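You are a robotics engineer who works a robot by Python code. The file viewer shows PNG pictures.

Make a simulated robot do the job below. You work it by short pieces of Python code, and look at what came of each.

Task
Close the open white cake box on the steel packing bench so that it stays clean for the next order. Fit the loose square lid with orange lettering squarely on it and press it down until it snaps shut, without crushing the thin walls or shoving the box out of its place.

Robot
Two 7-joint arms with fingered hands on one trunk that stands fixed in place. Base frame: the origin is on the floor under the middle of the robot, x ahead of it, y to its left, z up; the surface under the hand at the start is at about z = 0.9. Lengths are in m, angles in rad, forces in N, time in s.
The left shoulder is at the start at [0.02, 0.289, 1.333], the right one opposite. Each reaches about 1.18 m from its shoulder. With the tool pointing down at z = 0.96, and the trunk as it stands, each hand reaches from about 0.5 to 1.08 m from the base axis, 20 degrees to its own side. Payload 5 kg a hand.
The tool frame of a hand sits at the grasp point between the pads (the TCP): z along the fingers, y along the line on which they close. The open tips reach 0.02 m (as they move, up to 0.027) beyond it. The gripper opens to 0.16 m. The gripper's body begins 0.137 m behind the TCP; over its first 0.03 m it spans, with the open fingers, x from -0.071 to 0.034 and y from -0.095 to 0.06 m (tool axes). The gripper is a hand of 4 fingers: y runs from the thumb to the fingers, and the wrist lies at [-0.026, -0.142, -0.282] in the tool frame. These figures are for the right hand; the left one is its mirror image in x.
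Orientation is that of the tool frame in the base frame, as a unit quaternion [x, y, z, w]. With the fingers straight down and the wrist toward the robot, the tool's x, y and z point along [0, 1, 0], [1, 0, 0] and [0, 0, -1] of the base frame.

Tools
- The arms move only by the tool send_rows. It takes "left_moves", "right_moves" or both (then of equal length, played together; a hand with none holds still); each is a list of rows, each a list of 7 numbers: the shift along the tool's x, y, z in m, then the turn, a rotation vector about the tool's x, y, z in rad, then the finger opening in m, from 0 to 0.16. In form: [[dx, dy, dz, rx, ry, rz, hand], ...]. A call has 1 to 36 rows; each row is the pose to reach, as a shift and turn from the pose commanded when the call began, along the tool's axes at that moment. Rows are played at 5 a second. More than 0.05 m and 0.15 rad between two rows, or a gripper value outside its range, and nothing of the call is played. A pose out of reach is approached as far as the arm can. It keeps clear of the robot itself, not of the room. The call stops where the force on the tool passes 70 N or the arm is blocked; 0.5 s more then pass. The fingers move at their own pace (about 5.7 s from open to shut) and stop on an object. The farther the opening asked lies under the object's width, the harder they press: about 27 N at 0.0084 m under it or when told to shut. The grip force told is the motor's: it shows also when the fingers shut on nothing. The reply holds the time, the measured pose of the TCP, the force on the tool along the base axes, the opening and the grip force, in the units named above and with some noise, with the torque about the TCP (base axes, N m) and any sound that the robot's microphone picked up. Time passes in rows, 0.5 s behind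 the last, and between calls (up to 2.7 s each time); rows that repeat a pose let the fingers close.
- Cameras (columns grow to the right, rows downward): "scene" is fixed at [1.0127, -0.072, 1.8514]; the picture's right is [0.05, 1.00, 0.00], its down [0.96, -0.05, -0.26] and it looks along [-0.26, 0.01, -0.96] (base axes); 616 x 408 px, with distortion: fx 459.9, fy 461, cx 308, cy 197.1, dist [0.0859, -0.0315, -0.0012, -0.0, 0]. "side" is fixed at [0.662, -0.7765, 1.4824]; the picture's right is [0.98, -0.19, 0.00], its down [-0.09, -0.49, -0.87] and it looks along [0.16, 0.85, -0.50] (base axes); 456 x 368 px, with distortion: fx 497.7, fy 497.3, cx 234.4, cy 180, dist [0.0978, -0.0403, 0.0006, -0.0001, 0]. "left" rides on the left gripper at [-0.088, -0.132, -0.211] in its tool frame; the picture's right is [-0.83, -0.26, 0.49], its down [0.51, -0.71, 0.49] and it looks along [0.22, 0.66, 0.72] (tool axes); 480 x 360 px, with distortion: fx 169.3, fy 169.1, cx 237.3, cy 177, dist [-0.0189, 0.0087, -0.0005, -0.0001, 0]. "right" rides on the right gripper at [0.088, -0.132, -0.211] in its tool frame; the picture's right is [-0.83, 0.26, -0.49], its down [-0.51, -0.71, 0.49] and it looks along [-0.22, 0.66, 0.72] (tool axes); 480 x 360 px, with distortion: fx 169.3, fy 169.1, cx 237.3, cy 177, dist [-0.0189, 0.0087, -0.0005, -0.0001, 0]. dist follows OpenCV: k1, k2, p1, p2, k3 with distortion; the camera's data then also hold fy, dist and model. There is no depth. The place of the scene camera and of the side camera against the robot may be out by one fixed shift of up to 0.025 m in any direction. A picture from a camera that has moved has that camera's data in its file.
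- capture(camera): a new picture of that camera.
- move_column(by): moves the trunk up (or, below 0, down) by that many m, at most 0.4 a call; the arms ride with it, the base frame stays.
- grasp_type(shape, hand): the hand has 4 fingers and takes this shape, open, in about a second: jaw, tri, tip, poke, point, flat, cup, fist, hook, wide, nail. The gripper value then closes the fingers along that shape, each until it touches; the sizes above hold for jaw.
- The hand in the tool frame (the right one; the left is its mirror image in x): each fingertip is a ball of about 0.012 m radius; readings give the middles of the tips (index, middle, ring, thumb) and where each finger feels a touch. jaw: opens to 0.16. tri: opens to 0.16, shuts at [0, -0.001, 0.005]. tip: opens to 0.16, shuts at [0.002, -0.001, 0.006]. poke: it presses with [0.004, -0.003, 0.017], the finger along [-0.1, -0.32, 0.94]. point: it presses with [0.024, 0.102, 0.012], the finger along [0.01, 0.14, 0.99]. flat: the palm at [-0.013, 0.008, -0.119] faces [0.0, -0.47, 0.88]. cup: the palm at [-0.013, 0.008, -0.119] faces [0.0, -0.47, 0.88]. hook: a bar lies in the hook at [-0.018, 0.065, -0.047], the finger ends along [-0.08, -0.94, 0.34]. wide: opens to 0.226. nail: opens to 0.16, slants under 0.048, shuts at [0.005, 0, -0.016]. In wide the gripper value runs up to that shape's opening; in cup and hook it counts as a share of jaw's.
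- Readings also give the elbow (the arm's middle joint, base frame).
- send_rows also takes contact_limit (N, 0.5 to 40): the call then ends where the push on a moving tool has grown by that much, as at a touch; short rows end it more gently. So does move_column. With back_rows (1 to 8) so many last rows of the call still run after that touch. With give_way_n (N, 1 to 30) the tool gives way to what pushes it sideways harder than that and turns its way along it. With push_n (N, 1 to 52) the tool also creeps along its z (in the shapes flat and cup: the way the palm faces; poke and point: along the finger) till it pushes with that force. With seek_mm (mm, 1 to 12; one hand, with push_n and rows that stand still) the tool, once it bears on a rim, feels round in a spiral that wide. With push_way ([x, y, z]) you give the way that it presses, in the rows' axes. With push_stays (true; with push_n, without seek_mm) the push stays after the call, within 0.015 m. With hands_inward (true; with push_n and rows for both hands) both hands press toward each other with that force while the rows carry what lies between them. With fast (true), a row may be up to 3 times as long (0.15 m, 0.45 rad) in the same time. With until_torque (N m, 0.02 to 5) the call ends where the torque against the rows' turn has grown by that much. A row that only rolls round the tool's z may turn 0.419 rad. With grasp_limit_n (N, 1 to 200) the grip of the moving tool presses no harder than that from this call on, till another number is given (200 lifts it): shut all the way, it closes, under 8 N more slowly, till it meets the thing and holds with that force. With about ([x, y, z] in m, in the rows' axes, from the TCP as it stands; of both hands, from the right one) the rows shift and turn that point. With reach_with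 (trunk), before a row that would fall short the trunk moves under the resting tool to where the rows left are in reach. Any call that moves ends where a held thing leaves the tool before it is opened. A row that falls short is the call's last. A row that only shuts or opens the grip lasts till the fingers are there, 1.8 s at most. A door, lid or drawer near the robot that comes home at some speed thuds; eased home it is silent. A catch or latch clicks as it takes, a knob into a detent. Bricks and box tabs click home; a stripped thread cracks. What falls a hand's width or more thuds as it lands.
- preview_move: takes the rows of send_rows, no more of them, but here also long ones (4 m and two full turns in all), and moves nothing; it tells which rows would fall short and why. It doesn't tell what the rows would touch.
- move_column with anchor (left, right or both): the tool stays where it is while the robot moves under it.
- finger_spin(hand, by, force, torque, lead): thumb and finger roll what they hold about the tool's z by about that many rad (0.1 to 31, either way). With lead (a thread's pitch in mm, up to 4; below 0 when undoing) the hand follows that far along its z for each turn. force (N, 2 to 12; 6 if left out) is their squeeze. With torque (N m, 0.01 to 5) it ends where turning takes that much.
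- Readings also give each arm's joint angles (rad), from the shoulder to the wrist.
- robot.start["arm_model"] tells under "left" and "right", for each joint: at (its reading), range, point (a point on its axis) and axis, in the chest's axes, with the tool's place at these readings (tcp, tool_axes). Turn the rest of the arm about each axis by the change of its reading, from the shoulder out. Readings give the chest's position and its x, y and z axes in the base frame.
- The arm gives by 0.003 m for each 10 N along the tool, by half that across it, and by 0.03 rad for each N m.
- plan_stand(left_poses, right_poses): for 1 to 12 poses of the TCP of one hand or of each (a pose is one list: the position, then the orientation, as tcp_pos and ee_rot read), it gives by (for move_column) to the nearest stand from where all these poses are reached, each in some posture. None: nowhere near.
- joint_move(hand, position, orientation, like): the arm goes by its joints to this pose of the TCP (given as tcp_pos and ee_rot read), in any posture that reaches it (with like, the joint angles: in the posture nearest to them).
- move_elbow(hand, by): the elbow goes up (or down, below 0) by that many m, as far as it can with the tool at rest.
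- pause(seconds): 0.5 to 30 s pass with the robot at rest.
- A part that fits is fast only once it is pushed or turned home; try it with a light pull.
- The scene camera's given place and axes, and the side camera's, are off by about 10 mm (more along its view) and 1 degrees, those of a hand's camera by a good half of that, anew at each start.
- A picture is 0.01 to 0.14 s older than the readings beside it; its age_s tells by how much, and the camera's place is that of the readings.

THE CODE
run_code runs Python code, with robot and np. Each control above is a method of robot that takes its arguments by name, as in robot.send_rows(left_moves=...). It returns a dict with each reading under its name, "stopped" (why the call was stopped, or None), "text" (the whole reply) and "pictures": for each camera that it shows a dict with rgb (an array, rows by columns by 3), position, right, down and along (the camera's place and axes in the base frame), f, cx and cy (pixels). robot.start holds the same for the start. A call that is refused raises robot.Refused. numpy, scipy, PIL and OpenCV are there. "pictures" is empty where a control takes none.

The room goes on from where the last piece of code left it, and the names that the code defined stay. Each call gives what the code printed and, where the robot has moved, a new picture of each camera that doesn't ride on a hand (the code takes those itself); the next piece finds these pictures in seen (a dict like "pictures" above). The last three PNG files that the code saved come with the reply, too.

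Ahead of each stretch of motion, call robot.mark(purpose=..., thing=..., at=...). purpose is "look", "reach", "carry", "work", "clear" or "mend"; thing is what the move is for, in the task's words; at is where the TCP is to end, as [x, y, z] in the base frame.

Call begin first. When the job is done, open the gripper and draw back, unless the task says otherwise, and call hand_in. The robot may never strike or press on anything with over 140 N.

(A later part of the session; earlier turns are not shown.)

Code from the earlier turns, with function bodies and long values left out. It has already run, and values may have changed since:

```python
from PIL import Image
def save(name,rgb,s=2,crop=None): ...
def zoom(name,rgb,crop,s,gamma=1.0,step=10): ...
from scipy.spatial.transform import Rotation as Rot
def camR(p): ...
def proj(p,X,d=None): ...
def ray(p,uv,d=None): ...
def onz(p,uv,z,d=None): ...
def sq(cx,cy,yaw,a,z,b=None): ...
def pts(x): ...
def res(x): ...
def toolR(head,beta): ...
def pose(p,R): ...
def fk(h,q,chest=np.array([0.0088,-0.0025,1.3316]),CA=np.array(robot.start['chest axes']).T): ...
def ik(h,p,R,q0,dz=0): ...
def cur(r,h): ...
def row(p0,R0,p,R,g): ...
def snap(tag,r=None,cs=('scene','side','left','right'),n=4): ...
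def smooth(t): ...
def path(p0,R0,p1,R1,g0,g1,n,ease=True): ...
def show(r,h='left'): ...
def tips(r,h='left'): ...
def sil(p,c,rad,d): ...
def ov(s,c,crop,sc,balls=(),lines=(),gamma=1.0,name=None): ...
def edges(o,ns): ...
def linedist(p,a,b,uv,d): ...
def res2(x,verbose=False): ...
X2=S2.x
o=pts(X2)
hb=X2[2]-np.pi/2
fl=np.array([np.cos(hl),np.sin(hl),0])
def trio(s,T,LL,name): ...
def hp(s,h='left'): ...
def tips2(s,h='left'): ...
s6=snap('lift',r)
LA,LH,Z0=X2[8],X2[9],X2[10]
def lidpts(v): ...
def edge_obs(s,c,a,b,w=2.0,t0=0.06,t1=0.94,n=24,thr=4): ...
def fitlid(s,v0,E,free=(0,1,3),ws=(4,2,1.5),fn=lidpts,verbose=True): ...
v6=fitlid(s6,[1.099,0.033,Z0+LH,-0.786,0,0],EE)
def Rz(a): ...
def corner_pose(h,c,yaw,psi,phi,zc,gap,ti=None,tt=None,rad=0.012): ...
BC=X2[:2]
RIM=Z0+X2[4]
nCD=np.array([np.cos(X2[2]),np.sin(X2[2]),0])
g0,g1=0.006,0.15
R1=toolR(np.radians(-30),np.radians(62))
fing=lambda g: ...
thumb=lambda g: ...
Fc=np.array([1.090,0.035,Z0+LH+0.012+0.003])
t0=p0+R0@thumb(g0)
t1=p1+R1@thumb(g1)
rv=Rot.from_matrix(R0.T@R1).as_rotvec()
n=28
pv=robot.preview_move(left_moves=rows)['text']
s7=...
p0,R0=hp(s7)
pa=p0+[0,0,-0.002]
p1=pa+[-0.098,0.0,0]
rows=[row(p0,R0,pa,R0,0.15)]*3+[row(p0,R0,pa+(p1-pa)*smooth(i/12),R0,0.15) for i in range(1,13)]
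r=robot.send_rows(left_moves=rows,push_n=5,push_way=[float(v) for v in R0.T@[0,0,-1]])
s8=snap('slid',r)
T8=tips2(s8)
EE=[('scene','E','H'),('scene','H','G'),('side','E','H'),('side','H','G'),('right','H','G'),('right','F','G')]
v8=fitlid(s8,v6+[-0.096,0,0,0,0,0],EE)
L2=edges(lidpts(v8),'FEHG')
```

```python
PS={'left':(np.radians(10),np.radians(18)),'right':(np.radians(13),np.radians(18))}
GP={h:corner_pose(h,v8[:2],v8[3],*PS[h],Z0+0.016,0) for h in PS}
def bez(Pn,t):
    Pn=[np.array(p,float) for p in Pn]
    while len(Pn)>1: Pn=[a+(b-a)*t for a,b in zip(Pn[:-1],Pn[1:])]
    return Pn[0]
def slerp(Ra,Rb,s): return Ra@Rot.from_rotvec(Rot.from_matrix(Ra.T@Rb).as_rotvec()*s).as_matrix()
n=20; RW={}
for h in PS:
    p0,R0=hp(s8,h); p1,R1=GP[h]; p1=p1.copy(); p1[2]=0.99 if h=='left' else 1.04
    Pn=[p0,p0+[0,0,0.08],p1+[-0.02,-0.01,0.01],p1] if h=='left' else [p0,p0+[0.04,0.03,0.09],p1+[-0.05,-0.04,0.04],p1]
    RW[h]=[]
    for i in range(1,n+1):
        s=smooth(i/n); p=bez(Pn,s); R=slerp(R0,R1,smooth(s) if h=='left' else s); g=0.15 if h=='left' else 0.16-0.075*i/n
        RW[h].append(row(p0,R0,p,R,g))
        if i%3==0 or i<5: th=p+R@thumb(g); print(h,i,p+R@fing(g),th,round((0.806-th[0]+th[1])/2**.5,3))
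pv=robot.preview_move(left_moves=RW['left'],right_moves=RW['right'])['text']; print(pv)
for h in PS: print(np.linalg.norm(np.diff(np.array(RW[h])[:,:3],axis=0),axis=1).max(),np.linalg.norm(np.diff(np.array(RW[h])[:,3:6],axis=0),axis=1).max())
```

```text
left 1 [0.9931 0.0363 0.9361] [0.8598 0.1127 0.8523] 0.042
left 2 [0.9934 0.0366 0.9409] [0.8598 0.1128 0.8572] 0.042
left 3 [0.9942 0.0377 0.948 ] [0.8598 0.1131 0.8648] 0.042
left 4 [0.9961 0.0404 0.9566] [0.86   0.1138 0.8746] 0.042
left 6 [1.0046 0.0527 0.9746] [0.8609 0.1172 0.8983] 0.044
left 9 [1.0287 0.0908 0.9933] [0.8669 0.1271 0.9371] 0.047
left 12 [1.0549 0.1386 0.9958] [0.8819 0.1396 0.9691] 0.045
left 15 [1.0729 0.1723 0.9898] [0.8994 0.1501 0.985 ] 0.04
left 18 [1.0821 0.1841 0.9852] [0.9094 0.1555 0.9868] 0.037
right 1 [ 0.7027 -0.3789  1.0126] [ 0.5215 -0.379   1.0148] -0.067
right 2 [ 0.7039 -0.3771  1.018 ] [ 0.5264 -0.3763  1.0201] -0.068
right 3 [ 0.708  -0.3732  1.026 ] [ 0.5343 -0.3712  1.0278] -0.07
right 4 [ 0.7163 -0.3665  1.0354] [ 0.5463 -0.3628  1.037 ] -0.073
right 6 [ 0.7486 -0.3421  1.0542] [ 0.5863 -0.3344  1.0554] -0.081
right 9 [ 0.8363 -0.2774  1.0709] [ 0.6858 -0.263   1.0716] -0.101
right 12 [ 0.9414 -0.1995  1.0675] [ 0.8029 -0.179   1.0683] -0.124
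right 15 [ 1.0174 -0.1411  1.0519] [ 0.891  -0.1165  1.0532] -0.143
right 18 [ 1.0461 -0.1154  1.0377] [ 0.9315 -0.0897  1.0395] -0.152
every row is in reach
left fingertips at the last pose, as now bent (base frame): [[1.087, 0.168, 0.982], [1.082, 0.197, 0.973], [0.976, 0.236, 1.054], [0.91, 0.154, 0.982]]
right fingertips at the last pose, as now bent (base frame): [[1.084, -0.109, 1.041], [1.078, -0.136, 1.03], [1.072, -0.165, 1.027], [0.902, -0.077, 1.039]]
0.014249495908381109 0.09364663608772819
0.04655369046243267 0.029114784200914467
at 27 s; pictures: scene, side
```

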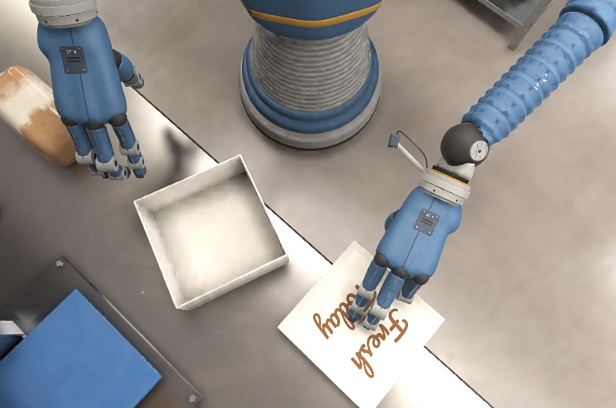

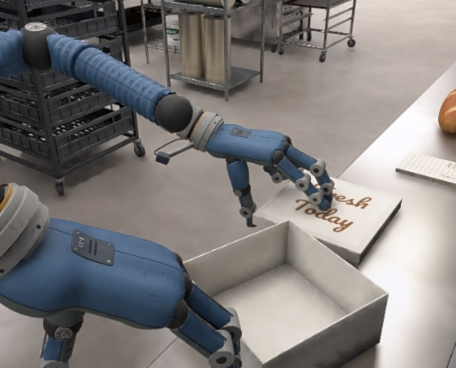

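```python
robot.mark(purpose='reach',thing='square lid with orange lettering',at=[float(v) for v in GP['right'][0]])
r=robot.grasp_type(shape='tip',hand='right'); print(r['right_fingertips'],r['stopped'])
r=robot.send_rows(left_moves=RW['left'],right_moves=RW['right']); print(r['stopped'])
if not r['stopped']: r=robot.grasp_type(shape='tip',hand='left')
print(r['text'])
s9=snap('above',r); T9=np.vstack([tips2(s9)[[0,3]],tips2(s9,'right')[[0,3]]])
ov(s9,'side',(180,70,456,320),5,T9,L2,name='b.png');ov(s9,'scene',(200,180,520,408),4,T9,L2,name='a.png');
Image.fromarray(np.hstack([ov(s9,'left',(160,120,400,340),3,T9,L2),ov(s9,'right',(80,120,320,340),3,T9,L2)])).save('c.png')
```

```text
[[0.0, 0.0905, 0.0034], [-0.0148, -0.0059, -0.0711], [-0.0453, -0.0122, -0.0791], [-0.0009, -0.0925, 0.0026]] None
None
time: 34.0
left_tcp_pos: [0.9976, 0.1712, 0.9849]
left_ee_rot: [0.637, 0.756, -0.104, 0.109]
left_force: [-0.2, -0.5, 0.5]
left_ft_torque: [0.0, 0.01, -0.03]
left_grip_width: 0.1533
left_grip_force: 0.2
left_shape: tip
left_fingertips: [[-0.0007, 0.092, 0.0042], [0.0159, -0.0046, -0.0673], [0.0449, -0.011, -0.0876], [-0.0005, -0.0927, 0.0026]]
left_joint angles: [1.854, 0.314, 1.239, 0.78, -1.386, -0.92, 0.754]
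left_elbow: [0.4404, 0.3926, 1.2344]
right_tcp_pos: [0.995, -0.098, 1.0406]
right_ee_rot: [0.775, 0.612, 0.121, -0.098]
right_force: [-0.5, -0.5, 0.3]
right_ft_torque: [-0.01, 0.0, 0.0]
right_grip_width: 0.085
right_grip_force: 0.0
right_shape: tip
right_fingertips: [[-0.0001, 0.0551, 0.0063], [-0.0162, -0.0057, -0.0749], [-0.0451, -0.0103, -0.0873], [-0.0006, -0.0568, 0.005]]
right_joint angles: [2.157, -0.136, 0.03, 0.738, 0.087, -0.7, 0.44]
right_elbow: [0.408, -0.2297, 1.3426]
trunk travel left (down, up): [-0.127, 0.563]
chest position: [0.0125, 0.0011, 1.1227]
chest axes: [[0.9999, 0.0, -0.0107], [0.0, 1.0, -0.0009], [0.0107, 0.0009, 0.9999]]
at 34 s; pictures: scene, side, b.png, a.png, c.png
```

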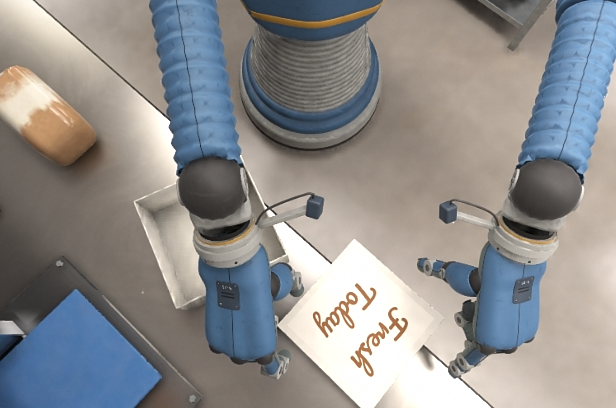

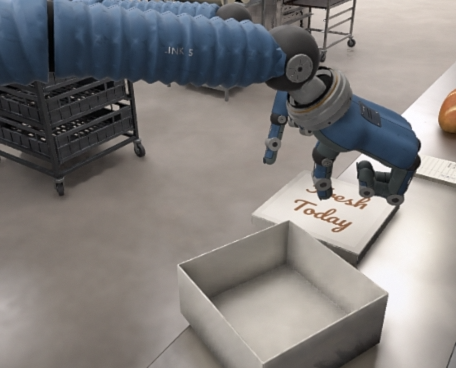

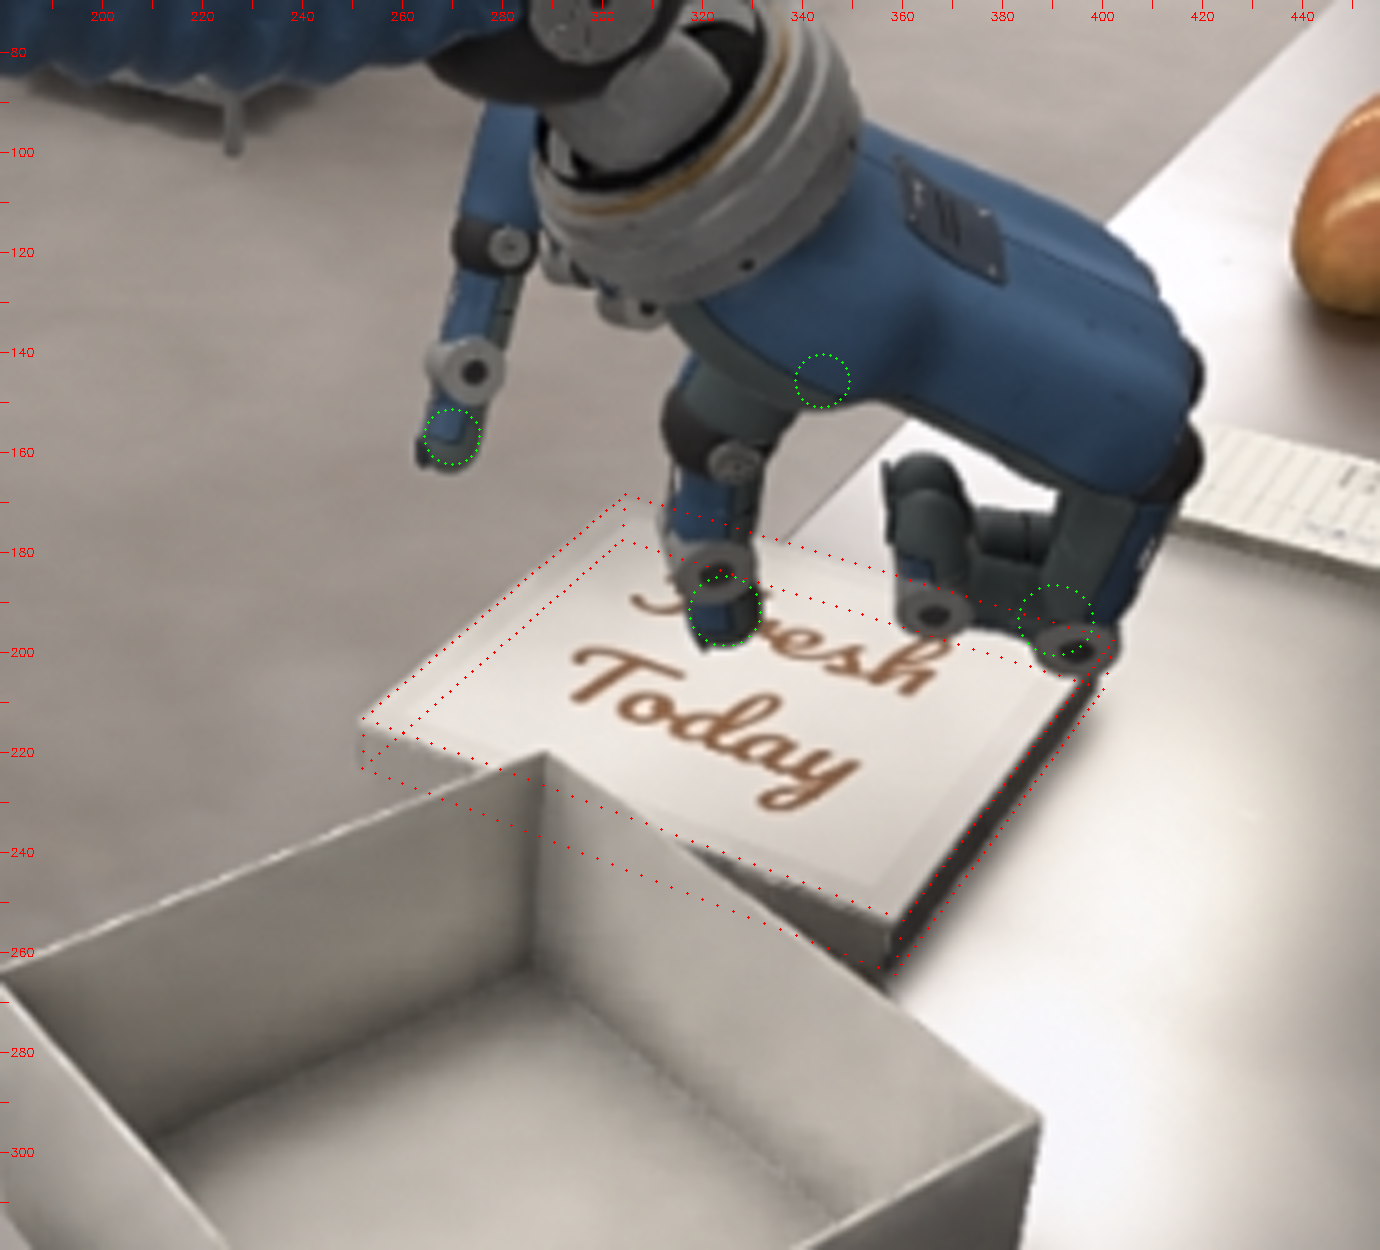

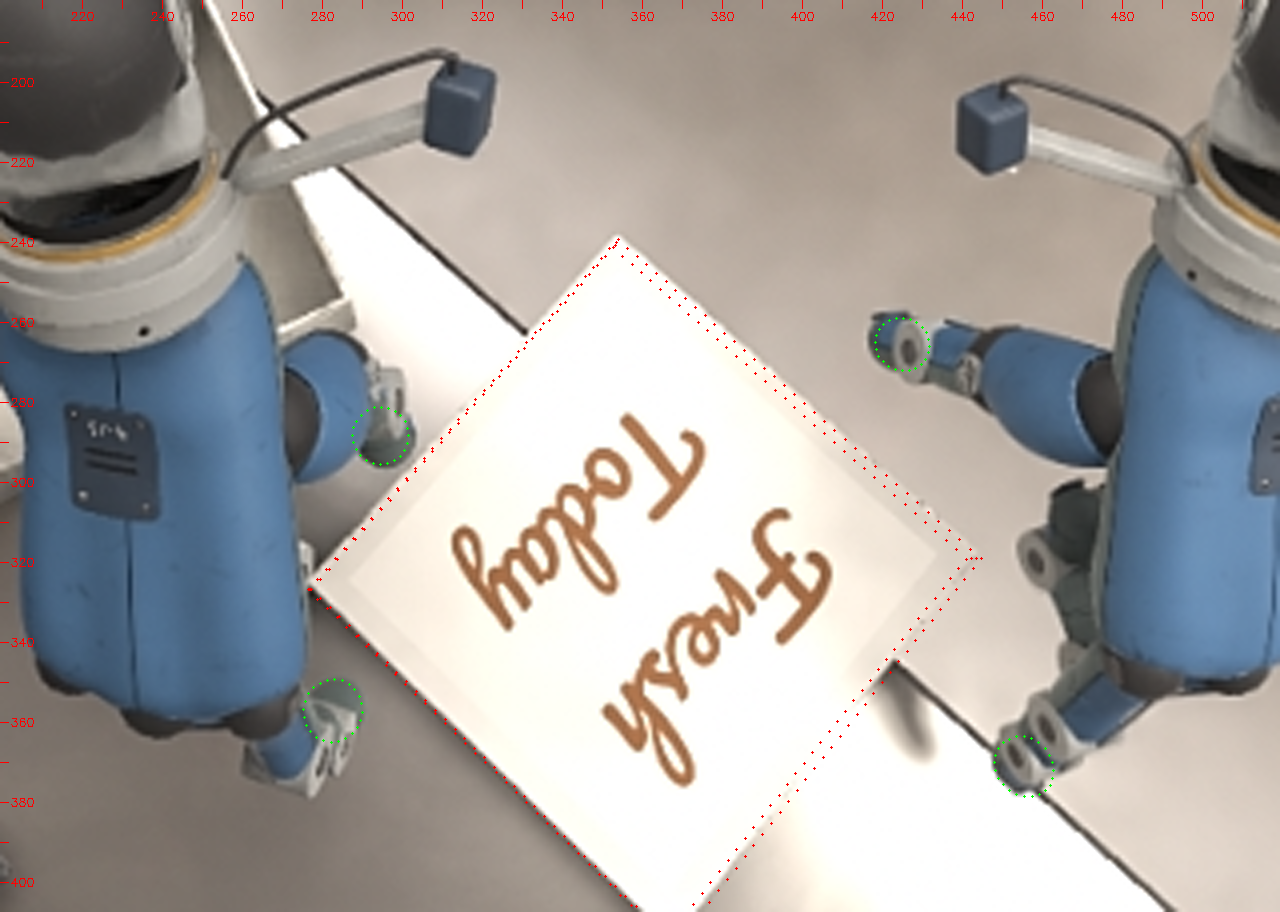

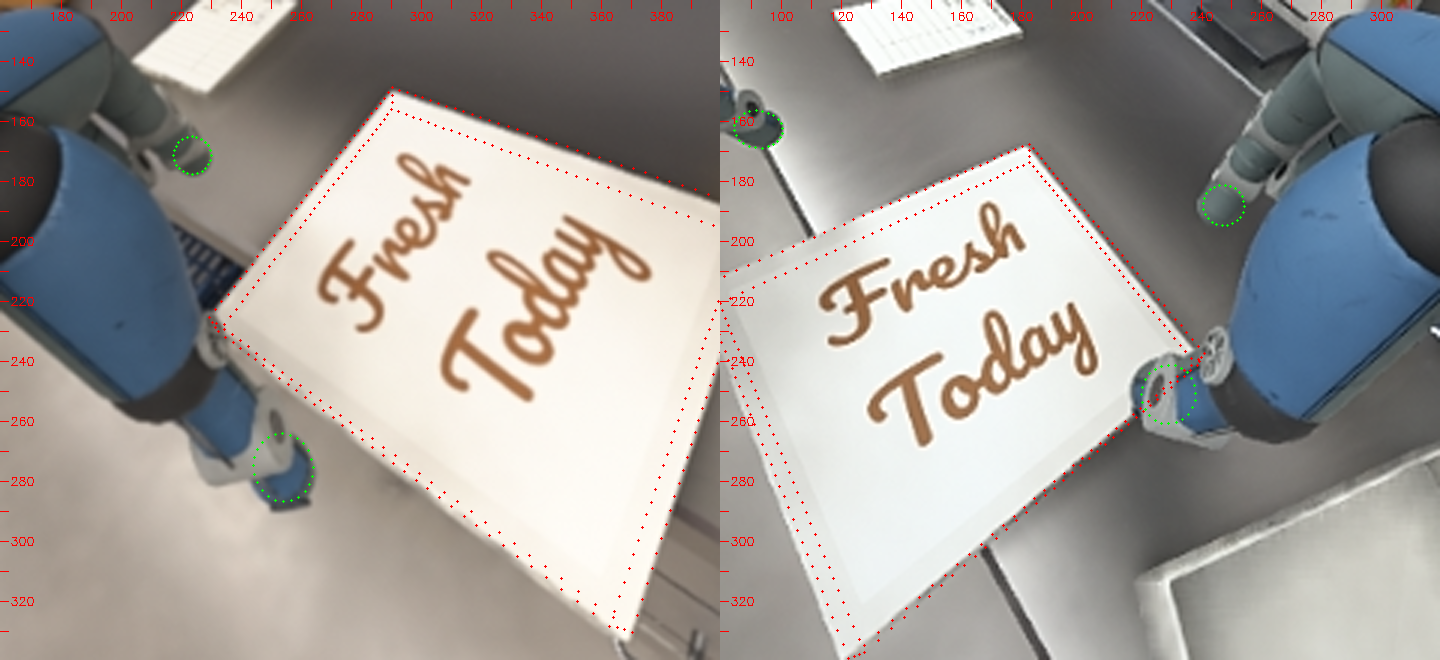

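```python
EE=[('scene','E','H'),('scene','H','G'),('scene','E','F'),('side','E','F'),('side','H','G'),('right','H','G'),('right','F','G'),('right','E','H'),('left','H','G'),('left','F','G'),('left','E','H'),('left','E','F')]
v9=fitlid(s9,v8,EE); print(v9); L2=edges(lidpts(v9),'FEHG')
print(fitlid(s9,v9,EE,free=range(6)))
TI=np.array([0,0.045,0.0062]); TT=np.array([0,-0.047,0.005])
n=16; RW={}; TG={}
for h in PS:
    p0,R0=hp(s9,h); p1,R1=corner_pose(h,v9[:2],v9[3],*PS[h],Z0+0.019,0.003,TI,TT); TG[h]=(p1,R1)
    g0=s9['r'][h+'_grip_width']; RW[h]=[]
    for i in range(1,n+1):
        s=smooth(i/n); p=p0+(p1-p0)*[smooth(min(1,2*i/n)),smooth(min(1,2*i/n)),s]
        RW[h].append(row(p0,R0,p,slerp(R0,R1,s),g0+(0.085-g0)*min(1,i/14)))
    print(h,p0,p1)
pv=robot.preview_move(left_moves=RW['left'],right_moves=RW['right'])['text']; print(pv)
if pv.startswith('every'):
    robot.mark(purpose='reach',thing='square lid with orange lettering',at=[float(v) for v in TG['right'][0]])
    r=robot.send_rows(left_moves=RW['left'],right_moves=RW['right']); print(r['text'])
    s10=snap('down',r)
def T4f(s): return np.vstack([tips2(s)[[0,3]],tips2(s,'right')[[0,3]]])
def gaps(s,v):
    R=Rot.from_rotvec([v[4],v[5],0]).as_matrix()@Rz(v[3]); q=(T4f(s)-v[:3])@R
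    print('tips in lid frame (Lidx,Lth,Ridx,Rth)\n',q,'gap',np.abs(q[:,:2]).max(1)-LA/2-0.012)
gaps(s10,v9); T=T4f(s10)
ov(s10,'side',(230,110,456,320),6,T,L2,name='b.png');ov(s10,'scene',(220,200,500,408),5,T,L2,name='a.png');
Image.fromarray(np.hstack([ov(s10,'left',(200,100,480,300),3,T,L2),ov(s10,'right',(0,100,280,300),3,T,L2)])).save('c.png')
```

```text
[('scene', 'EH', 19, -0.81), ('scene', 'HG', 22, 0.02), ('scene', 'EF', 24, -0.18), ('side', 'EF', 24, -0.28), ('side', 'HG', 23, -0.27), ('right', 'HG', 24, 0.72), ('right', 'FG', 24, 0.3), ('right', 'EH', 21, 0.49), ('left', 'HG', 24, 0.71), ('left', 'FG', 24, -0.2), ('left', 'EH', 24, -0.1), ('left', 'EF', 6, 0.02)]
[ 1.0013  0.0372  0.9235 -0.7964  0.      0.    ]
[('scene', 'EH', 20, -0.55), ('scene', 'HG', 22, -0.08), ('scene', 'EF', 24, -0.19), ('side', 'EF', 24, -0.21), ('side', 'HG', 23, 0.02), ('right', 'HG', 24, 0.41), ('right', 'FG', 24, 0.48), ('right', 'EH', 21, 0.89), ('left', 'HG', 24, 0.1), ('left', 'FG', 24, -0.01), ('left', 'EH', 24, -0.11), ('left', 'EF', 9, 0.34)]
[ 1.0008  0.0369  0.9226 -0.7974  0.0108 -0.0036]
left [0.999  0.1737 0.9845] [0.9957 0.1758 0.9233]
right [ 0.9955 -0.0981  1.0399] [ 0.9902 -0.1017  0.9233]
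every row is in reach
left fingertips at the last pose, as now bent (base frame): [[1.084, 0.184, 0.92], [0.983, 0.208, 0.985], [0.972, 0.239, 0.992], [0.902, 0.156, 0.92]]
right fingertips at the last pose, as now bent (base frame): [[1.041, -0.114, 0.92], [0.972, -0.139, 0.991], [0.96, -0.168, 0.994], [0.932, -0.088, 0.92]]
time: 38.6
left_tcp_pos: [0.9945, 0.1728, 0.9224]
left_ee_rot: [0.638, 0.754, -0.103, 0.118]
left_force: [-0.2, 0.4, 0.5]
left_ft_torque: [-0.03, 0.01, 0.01]
left_grip_width: 0.0841
left_grip_force: 0.0
left_shape: tip
left_fingertips: [[0.0001, 0.054, 0.0064], [0.016, -0.0045, -0.0742], [0.0449, -0.011, -0.0876], [0.0007, -0.0557, 0.0047]]
left_joint angles: [1.799, 0.361, 1.211, 0.881, -1.452, -0.813, 0.836]
left_elbow: [0.4417, 0.4151, 1.212]
right_tcp_pos: [0.9873, -0.1026, 0.9268]
right_ee_rot: [0.778, 0.609, 0.123, -0.095]
right_force: [1.4, 0.7, 1.6]
right_ft_torque: [-0.04, -0.01, 0.0]
right_grip_width: 0.085
right_grip_force: 0.1
right_shape: tip
right_fingertips: [[-0.0001, 0.0551, 0.0063], [-0.0162, -0.0057, -0.0749], [-0.0451, -0.0103, -0.0873], [-0.0006, -0.0568, 0.005]]
right_joint angles: [2.11, -0.14, 0.031, 0.934, 0.091, -0.45, 0.431]
right_elbow: [0.417, -0.23, 1.3242]
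left joints allow a turn about the tool's z of: [0.698, -0.698]
right joints allow a turn about the tool's z of: [0.524, -0.873]
trunk travel left (down, up): [-0.127, 0.563]
chest position: [0.0111, 0.002, 1.1243]
chest axes: [[0.9999, 0.0, -0.0105], [0.0, 1.0, -0.001], [0.0105, 0.001, 0.9999]]
tips in lid frame (Lidx,Lth,Ridx,Rth)
 [[-0.0698  0.1324 -0.0069]
 [-0.1334  0.043  -0.0048]
 [ 0.1375 -0.078  -0.0035]
 [ 0.0429 -0.1378 -0.0029]] gap [0.0067 0.0077 0.0118 0.0121]
at 39 s; pictures: scene, side, b.png, a.png, c.png
```

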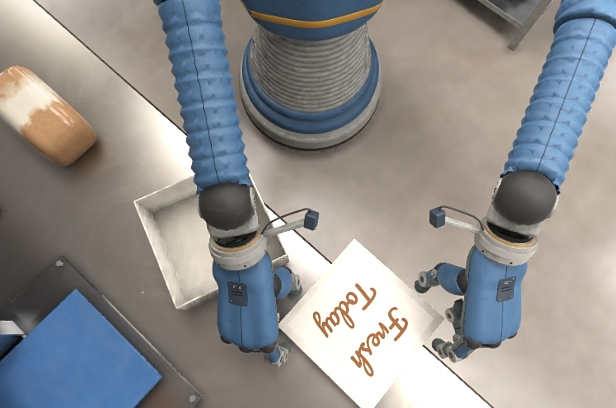

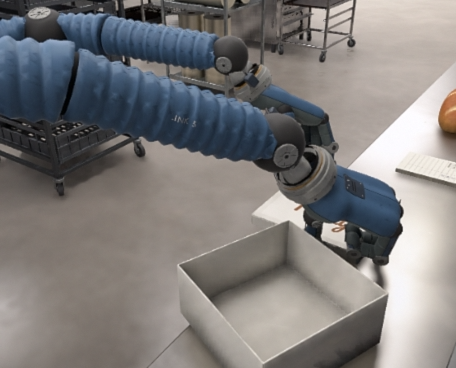

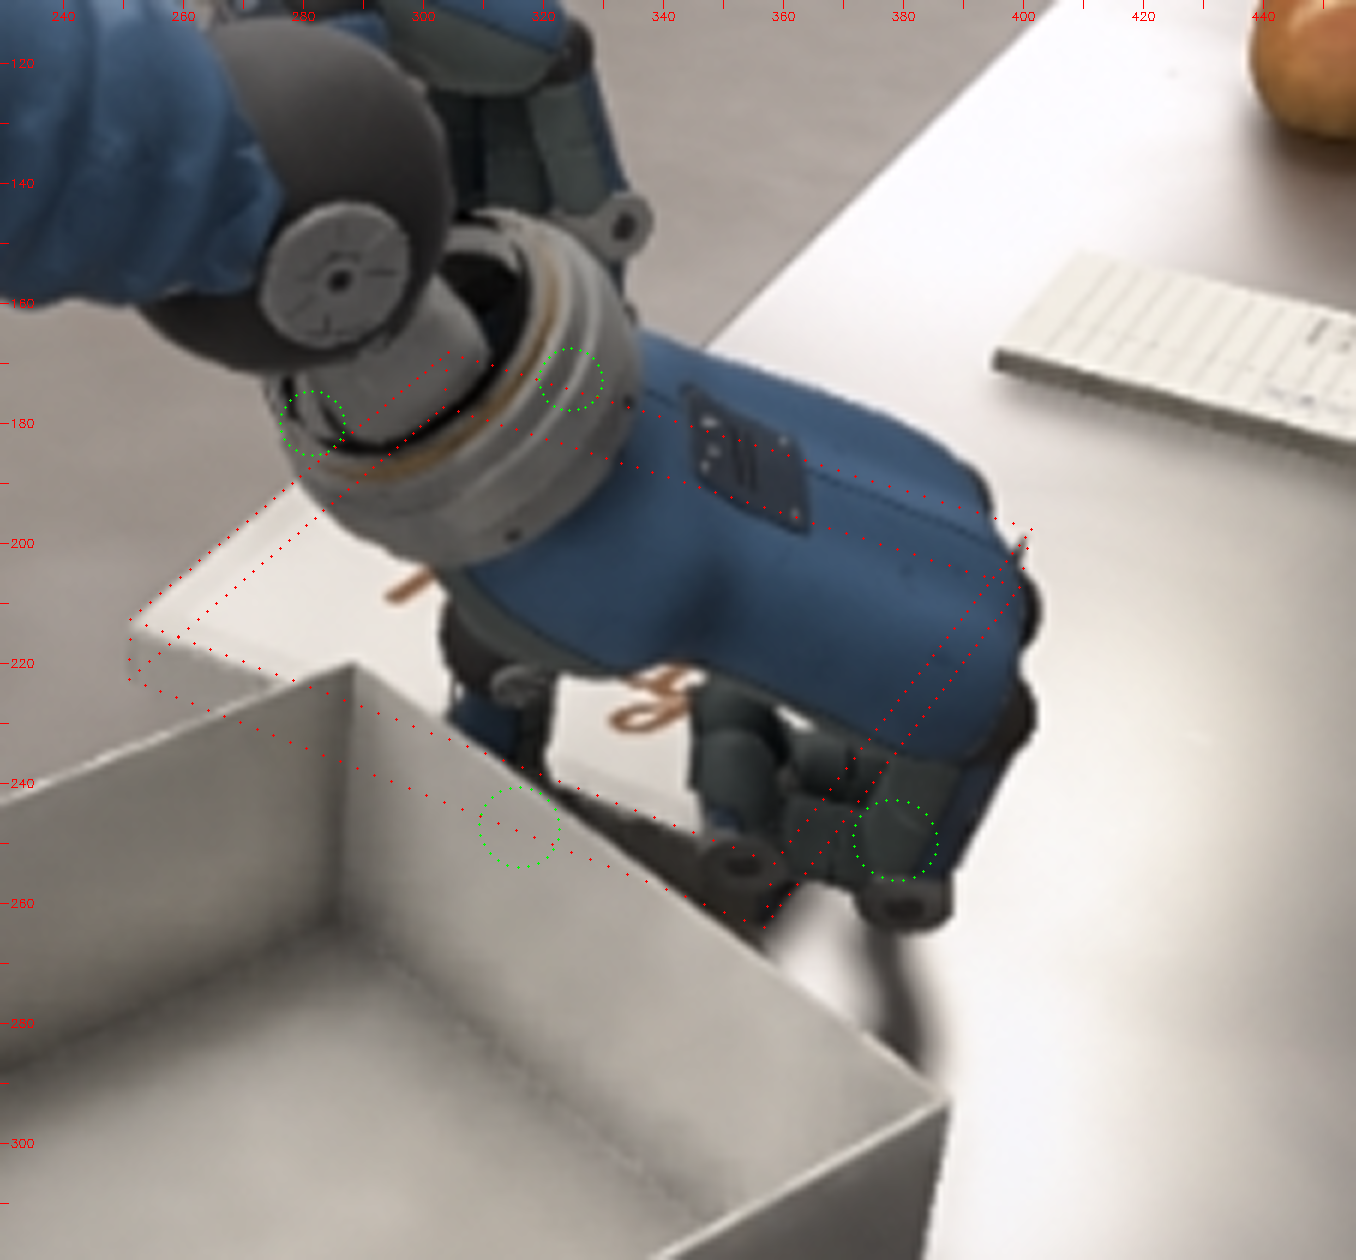

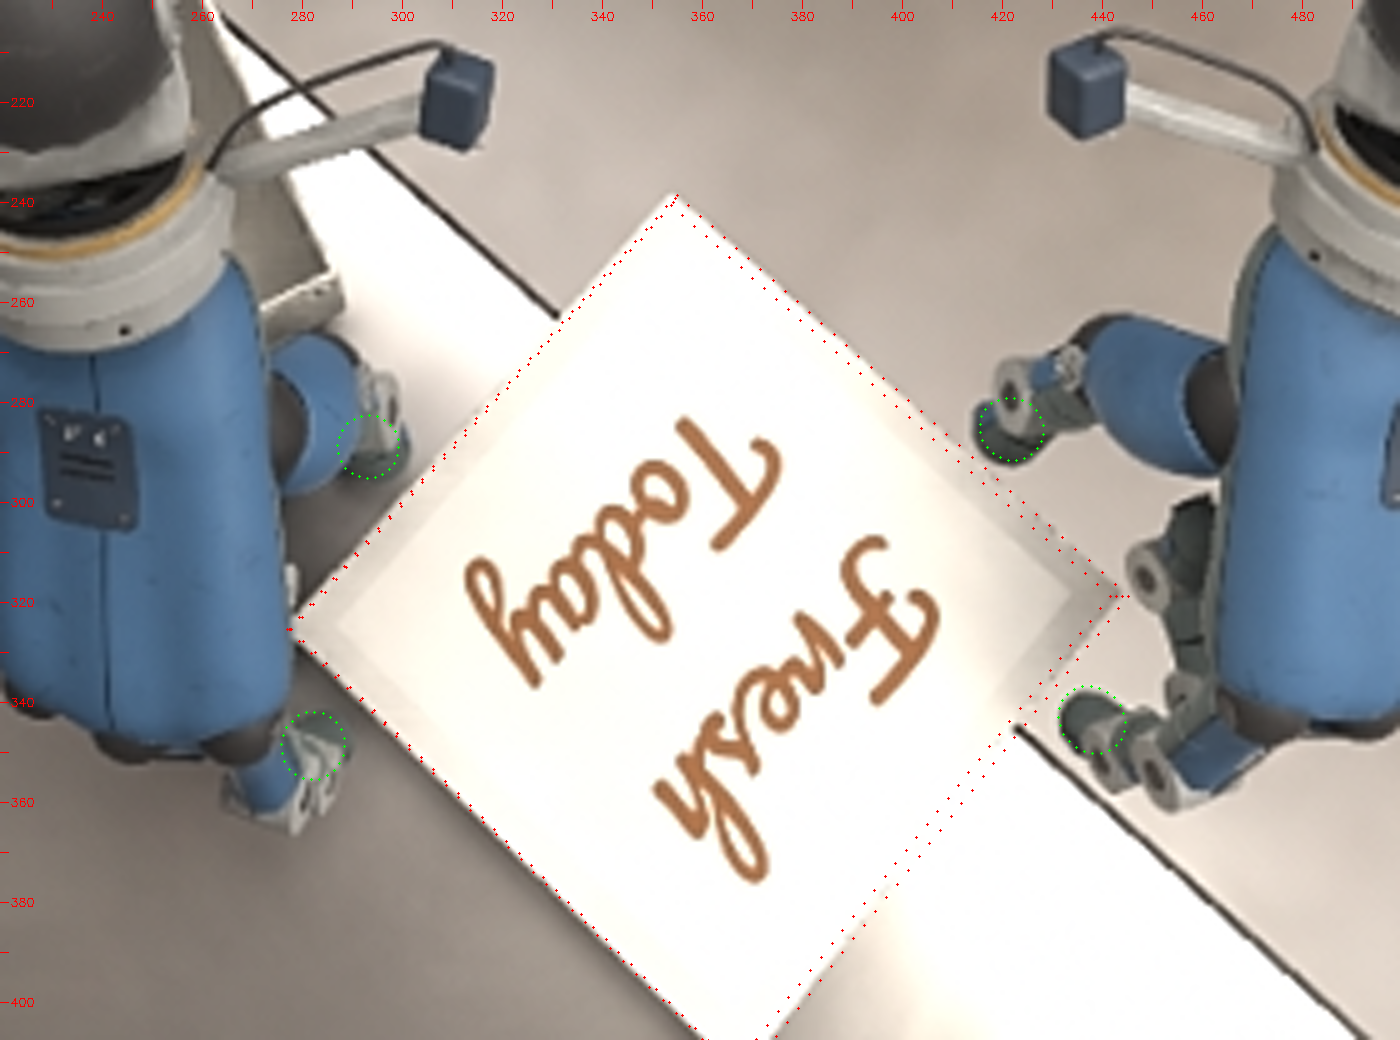

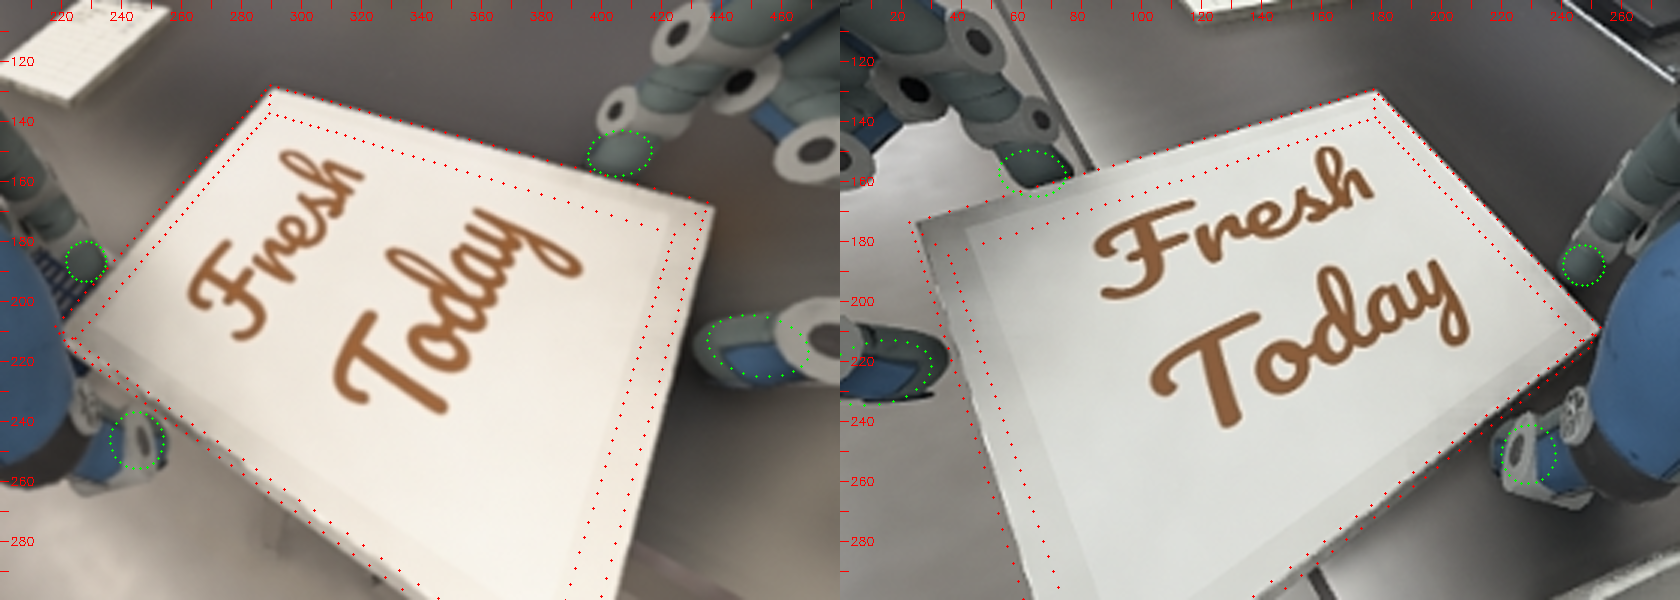

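```python
dg=np.array([np.cos(v9[3]+3*np.pi/4),np.sin(v9[3]+3*np.pi/4),0])  # toward left corner
RW={}; CM={}
for h,sg,dz,din in [('left',1,-0.003,0.0),('right',-1,-0.0045,0.004)]:
    p0,R0=hp(s10,h); p1=p0+[0,0,dz]-sg*din*dg; p2=p1-sg*0.0025*dg
    RW[h]=path(p0,R0,p1,R0,0.085,0.076,3)+[row(p0,R0,p1,R0,0.0)]+path(p0,R0,p1,R0,0,0,1)[:0]+[row(p0,R0,(p1+p2)/2,R0,0.0),row(p0,R0,p2,R0,0.0),row(p0,R0,p2,R0,0.0)]
    CM[h]=(p2,R0)
robot.mark(purpose='reach',thing='square lid with orange lettering',at=[float(v) for v in CM['right'][0]])
r=robot.send_rows(left_moves=RW['left'],right_moves=RW['right'],grasp_limit_n=5); print(r['text'])
s11=snap('held',r); T=T4f(s11)
EE=[('scene','E','H',0.06,0.6),('scene','H','G',0.3,0.9),('scene','E','F',0.06,0.6),('right','H','G',0.3,0.94),('right','F','G',0.3,0.94),('right','E','H',0.06,0.6),('left','H','G',0.3,0.94),('left','F','G',0.3,0.94),('left','E','H',0.06,0.6),('left','E','F',0.06,0.6),('right','E','F',0.06,0.6)]
v11=fitlid(s11,v9,EE,free=range(6)); print(v11); gaps(s11,v11); L2=edges(lidpts(v11),'FEHG')
ov(s11,'scene',(220,200,500,408),5,T,L2,name='a.png');
Image.fromarray(np.hstack([ov(s11,'left',(200,100,480,300),3,T,L2),ov(s11,'right',(0,100,280,300),3,T,L2)])).save('c.png')
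```

```text
time: 41.5
left_tcp_pos: [0.9952, 0.1735, 0.9203]
left_ee_rot: [0.637, 0.755, -0.102, 0.118]
left_force: [0.4, 5.3, 0.2]
left_ft_torque: [0.0, 0.01, -0.01]
left_grip_width: 0.0555
left_grip_force: 5.3
left_shape: tip
left_fingertips: [[0.0002, 0.0407, 0.007], [0.0165, -0.0054, -0.0889], [0.0449, -0.0082, -0.1001], [0.0009, -0.042, 0.0053]]
left_touch: [[-0.005, 0.0328, 0.0076], -, -, [-0.0083, -0.0367, 0.0084]]
left_joint angles: [1.798, 0.358, 1.208, 0.878, -1.452, -0.81, 0.836]
left_elbow: [0.4419, 0.4166, 1.2121]
right_tcp_pos: [0.9876, -0.0981, 0.9214]
right_ee_rot: [0.778, 0.609, 0.123, -0.095]
right_force: [-0.7, -5.1, 2.8]
right_ft_torque: [0.0, 0.1, 0.03]
right_grip_width: 0.0578
right_grip_force: 4.9
right_shape: tip
right_fingertips: [[0.0001, 0.0418, 0.0066], [-0.0156, -0.0049, -0.089], [-0.0451, -0.0079, -0.1002], [-0.0006, -0.0438, 0.004]]
right_touch: [[0.0043, 0.0342, 0.0082], -, -, [0.0021, -0.0408, 0.0125]]
right_joint angles: [2.101, -0.145, 0.028, 0.925, 0.091, -0.454, 0.438]
right_elbow: [0.4195, -0.2226, 1.3166]
left joints allow a turn about the tool's z of: [0.698, -0.698]
right joints allow a turn about the tool's z of: [0.524, -0.873]
trunk travel left (down, up): [-0.127, 0.563]
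chest position: [0.0108, 0.0021, 1.1243]
chest axes: [[0.9999, 0.0, -0.0102], [0.0, 1.0, -0.0011], [0.0102, 0.0011, 0.9999]]
[('scene', 'EH', 16, 0.58), ('scene', 'HG', 23, -0.09), ('scene', 'EF', 24, -0.08), ('right', 'HG', 24, 0.36), ('right', 'FG', 24, 0.44), ('right', 'EH', 8, -0.31), ('left', 'HG', 24, 0.09), ('left', 'FG', 24, -0.02), ('left', 'EH', 24, -0.11), ('left', 'EF', 24, 0.05), ('right', 'EF', 24, -0.13)]
[ 0.9988  0.0363  0.9229 -0.8125  0.0115 -0.0188]
tips in lid frame (Lidx,Lth,Ridx,Rth)
 [[-0.0768  0.1241 -0.0109]
 [-0.1239  0.0562 -0.0076]
 [ 0.1242 -0.0769 -0.0055]
 [ 0.0531 -0.1245 -0.0021]] gap [-0.0016 -0.0018 -0.0015 -0.0012]
at 42 s; pictures: scene, side, a.png, c.png
```

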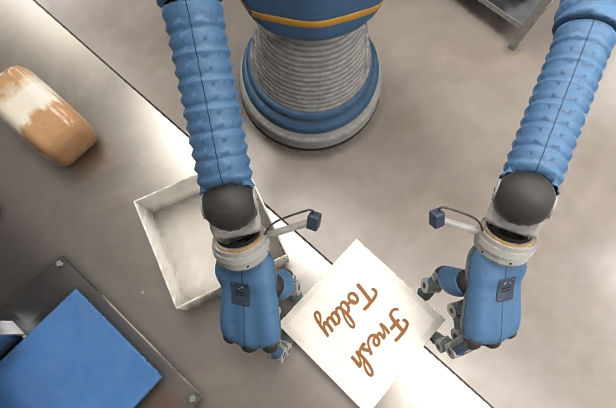

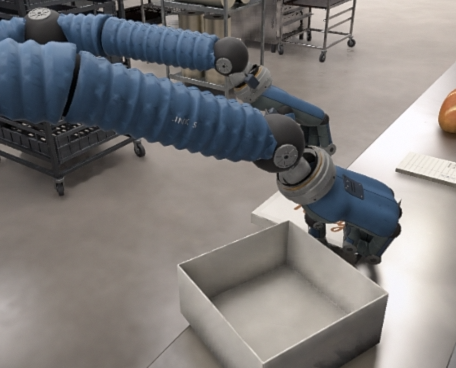

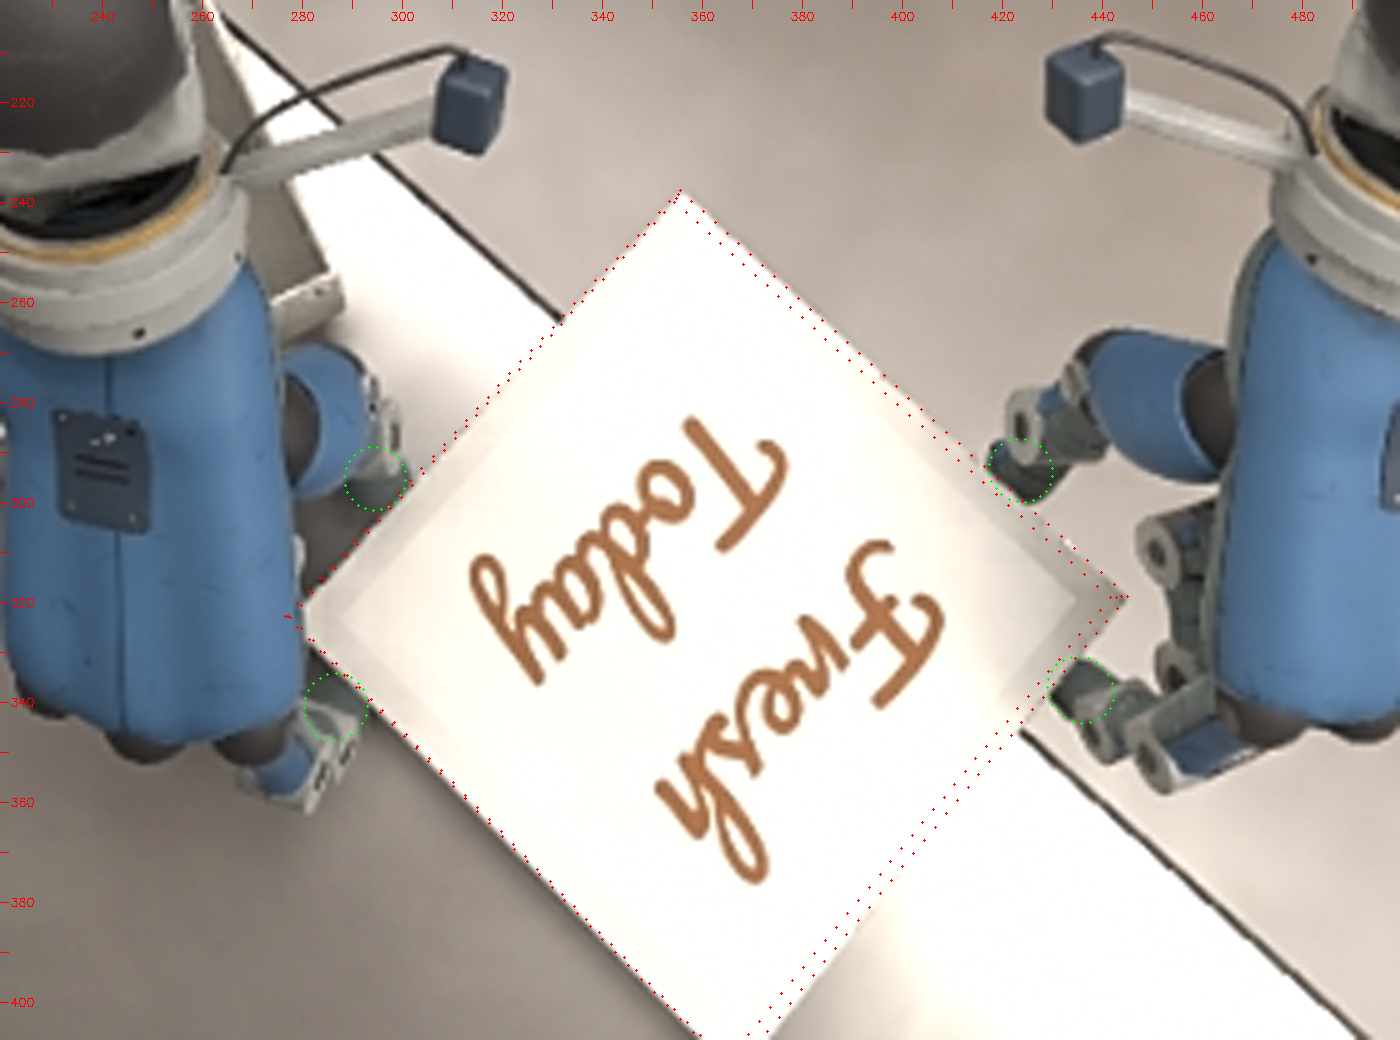

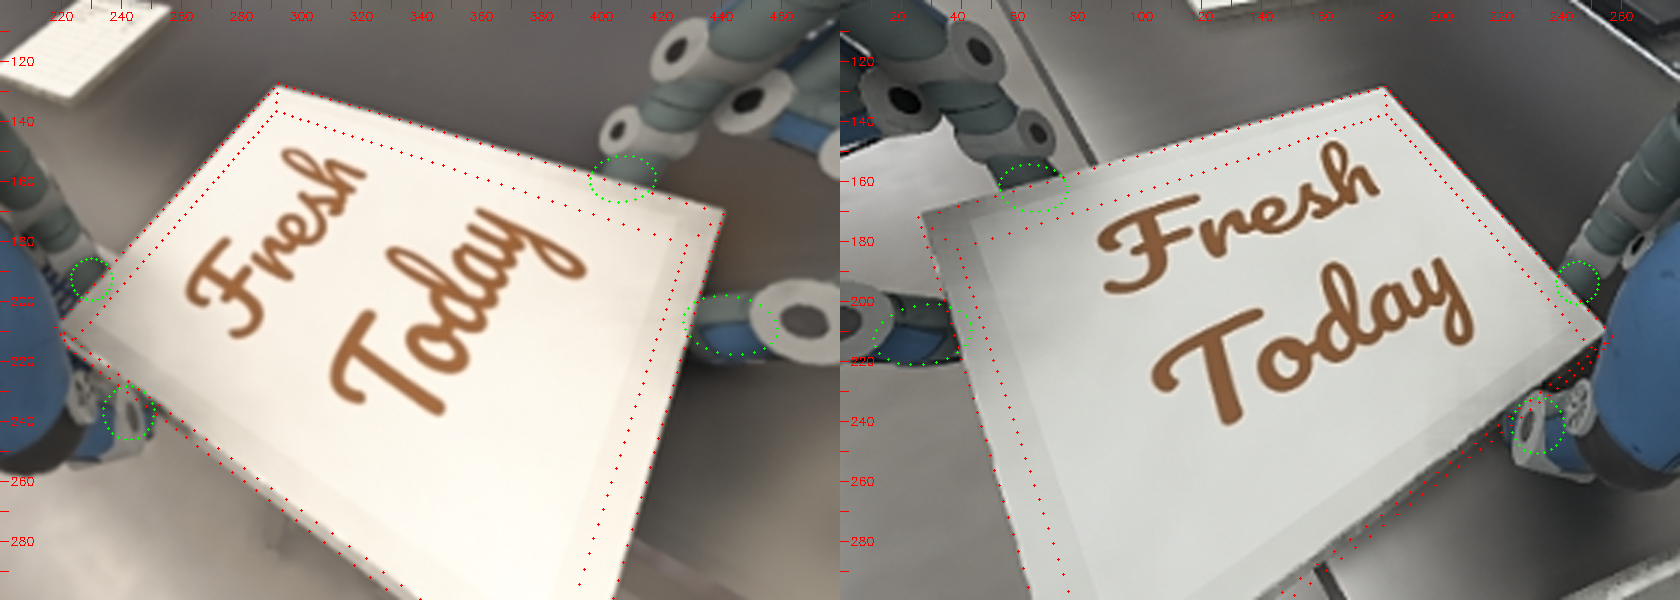

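```python
RW={}
for h,sg in [('left',1),('right',-1)]:
    p0,R0=CM[h]; RW[h]=[]
    for i in range(1,9):
        p=p0+np.array([0,0,0.04])*smooth(i/8)-sg*0.0008*dg
        RW[h].append(row(p0,R0,p,R0,0.0))
    CM[h]=(p,R0)
robot.mark(purpose='carry',thing='square lid with orange lettering',at=[float(v) for v in CM['right'][0]])
r=robot.send_rows(left_moves=RW['left'],right_moves=RW['right']); print(r['text'])
s12=snap('lift2',r); T=T4f(s12)
EE=[e for e in EE if e[:3] not in [('scene','E','H'),('right','E','H')]]+[('side','E','F',0.05,0.4)]
v11=fitlid(s11,v11,EE,free=range(6)); print(v11); gaps(s11,v11)
dp=(hp(s12)[0]+hp(s12,'right')[0]-hp(s11)[0]-hp(s11,'right')[0])/2
v12=fitlid(s12,v11+np.r_[dp,0,0,0],EE,free=range(6)); print(v12); gaps(s12,v12); L2=edges(lidpts(v12),'FEHG')
ov(s12,'scene',(220,200,500,408),5,T,L2,name='a.png');
Image.fromarray(np.hstack([ov(s12,'left',(200,100,480,300),3,T,L2),ov(s12,'right',(0,100,280,300),3,T,L2)])).save('c.png')
```

```text
time: 43.6
left_tcp_pos: [0.994, 0.1733, 0.9599]
left_ee_rot: [0.64, 0.753, -0.099, 0.119]
left_force: [1.1, 6.5, 0.1]
left_ft_torque: [0.05, -0.04, 0.02]
left_grip_width: 0.0566
left_grip_force: 5.0
left_shape: tip
left_fingertips: [[-0.0005, 0.0415, 0.0065], [0.0152, -0.0037, -0.0905], [0.0449, -0.0082, -0.1001], [0.001, -0.0427, 0.004]]
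left_touch: [[-0.0055, 0.0336, 0.0084], -, -, [-0.0083, -0.0346, 0.0071]]
left_joint angles: [1.833, 0.358, 1.241, 0.869, -1.45, -0.86, 0.815]
left_elbow: [0.4361, 0.4174, 1.2257]
right_tcp_pos: [0.9861, -0.0984, 0.9598]
right_ee_rot: [0.777, 0.611, 0.122, -0.095]
right_force: [-0.5, -7.3, -0.2]
right_ft_torque: [-0.04, 0.01, 0.04]
right_grip_width: 0.057
right_grip_force: 5.3
right_shape: tip
right_fingertips: [[0.0001, 0.0418, 0.0066], [-0.016, -0.0038, -0.0885], [-0.0451, -0.0079, -0.1002], [-0.0007, -0.0438, 0.0046]]
right_touch: [[0.0049, 0.0346, 0.0077], -, -, [0.008, -0.0372, 0.0084]]
right_joint angles: [2.142, -0.145, 0.028, 0.906, 0.091, -0.511, 0.44]
right_elbow: [0.4134, -0.2246, 1.3348]
left joints allow a turn about the tool's z of: [0.698, -0.698]
right joints allow a turn about the tool's z of: [0.524, -0.873]
trunk travel left (down, up): [-0.127, 0.563]
chest position: [0.0112, 0.0021, 1.1242]
chest axes: [[0.9999, 0.0, -0.0106], [0.0, 1.0, -0.0011], [0.0106, 0.0011, 0.9999]]
[('scene', 'HG', 23, -0.1), ('scene', 'EF', 24, -0.1), ('right', 'HG', 24, 0.39), ('right', 'FG', 24, 0.54), ('left', 'HG', 24, 0.09), ('left', 'FG', 24, -0.01), ('left', 'EH', 24, -0.08), ('left', 'EF', 24, 0.2), ('right', 'EF', 24, -0.31), ('side', 'EF', 24, 0.2)]
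[ 0.999   0.0365  0.9231 -0.8124  0.008  -0.0147]
tips in lid frame (Lidx,Lth,Ridx,Rth)
 [[-0.0768  0.1239 -0.0104]
 [-0.1239  0.056  -0.0074]
 [ 0.1242 -0.0772 -0.006 ]
 [ 0.0531 -0.1248 -0.0029]] gap [-0.0018 -0.0018 -0.0015 -0.0009]
[('scene', 'HG', 22, -0.04), ('scene', 'EF', 24, -0.06), ('right', 'HG', 24, 0.16), ('right', 'FG', 24, 0.46), ('left', 'HG', 24, 0.29), ('left', 'FG', 24, -0.02), ('left', 'EH', 24, -0.11), ('left', 'EF', 7, 0.95), ('right', 'EF', 24, -0.17), ('side', 'EF', 24, -0.06)]
[ 0.9997  0.0364  0.9618 -0.811   0.0239 -0.0049]
tips in lid frame (Lidx,Lth,Ridx,Rth)
 [[-0.0775  0.1237 -0.0101]
 [-0.1266  0.0553 -0.0078]
 [ 0.1234 -0.078  -0.0042]
 [ 0.0521 -0.1254 -0.0028]] gap [-0.002   0.0009 -0.0023 -0.0002]
at 44 s; pictures: scene, side, a.png, c.png
```

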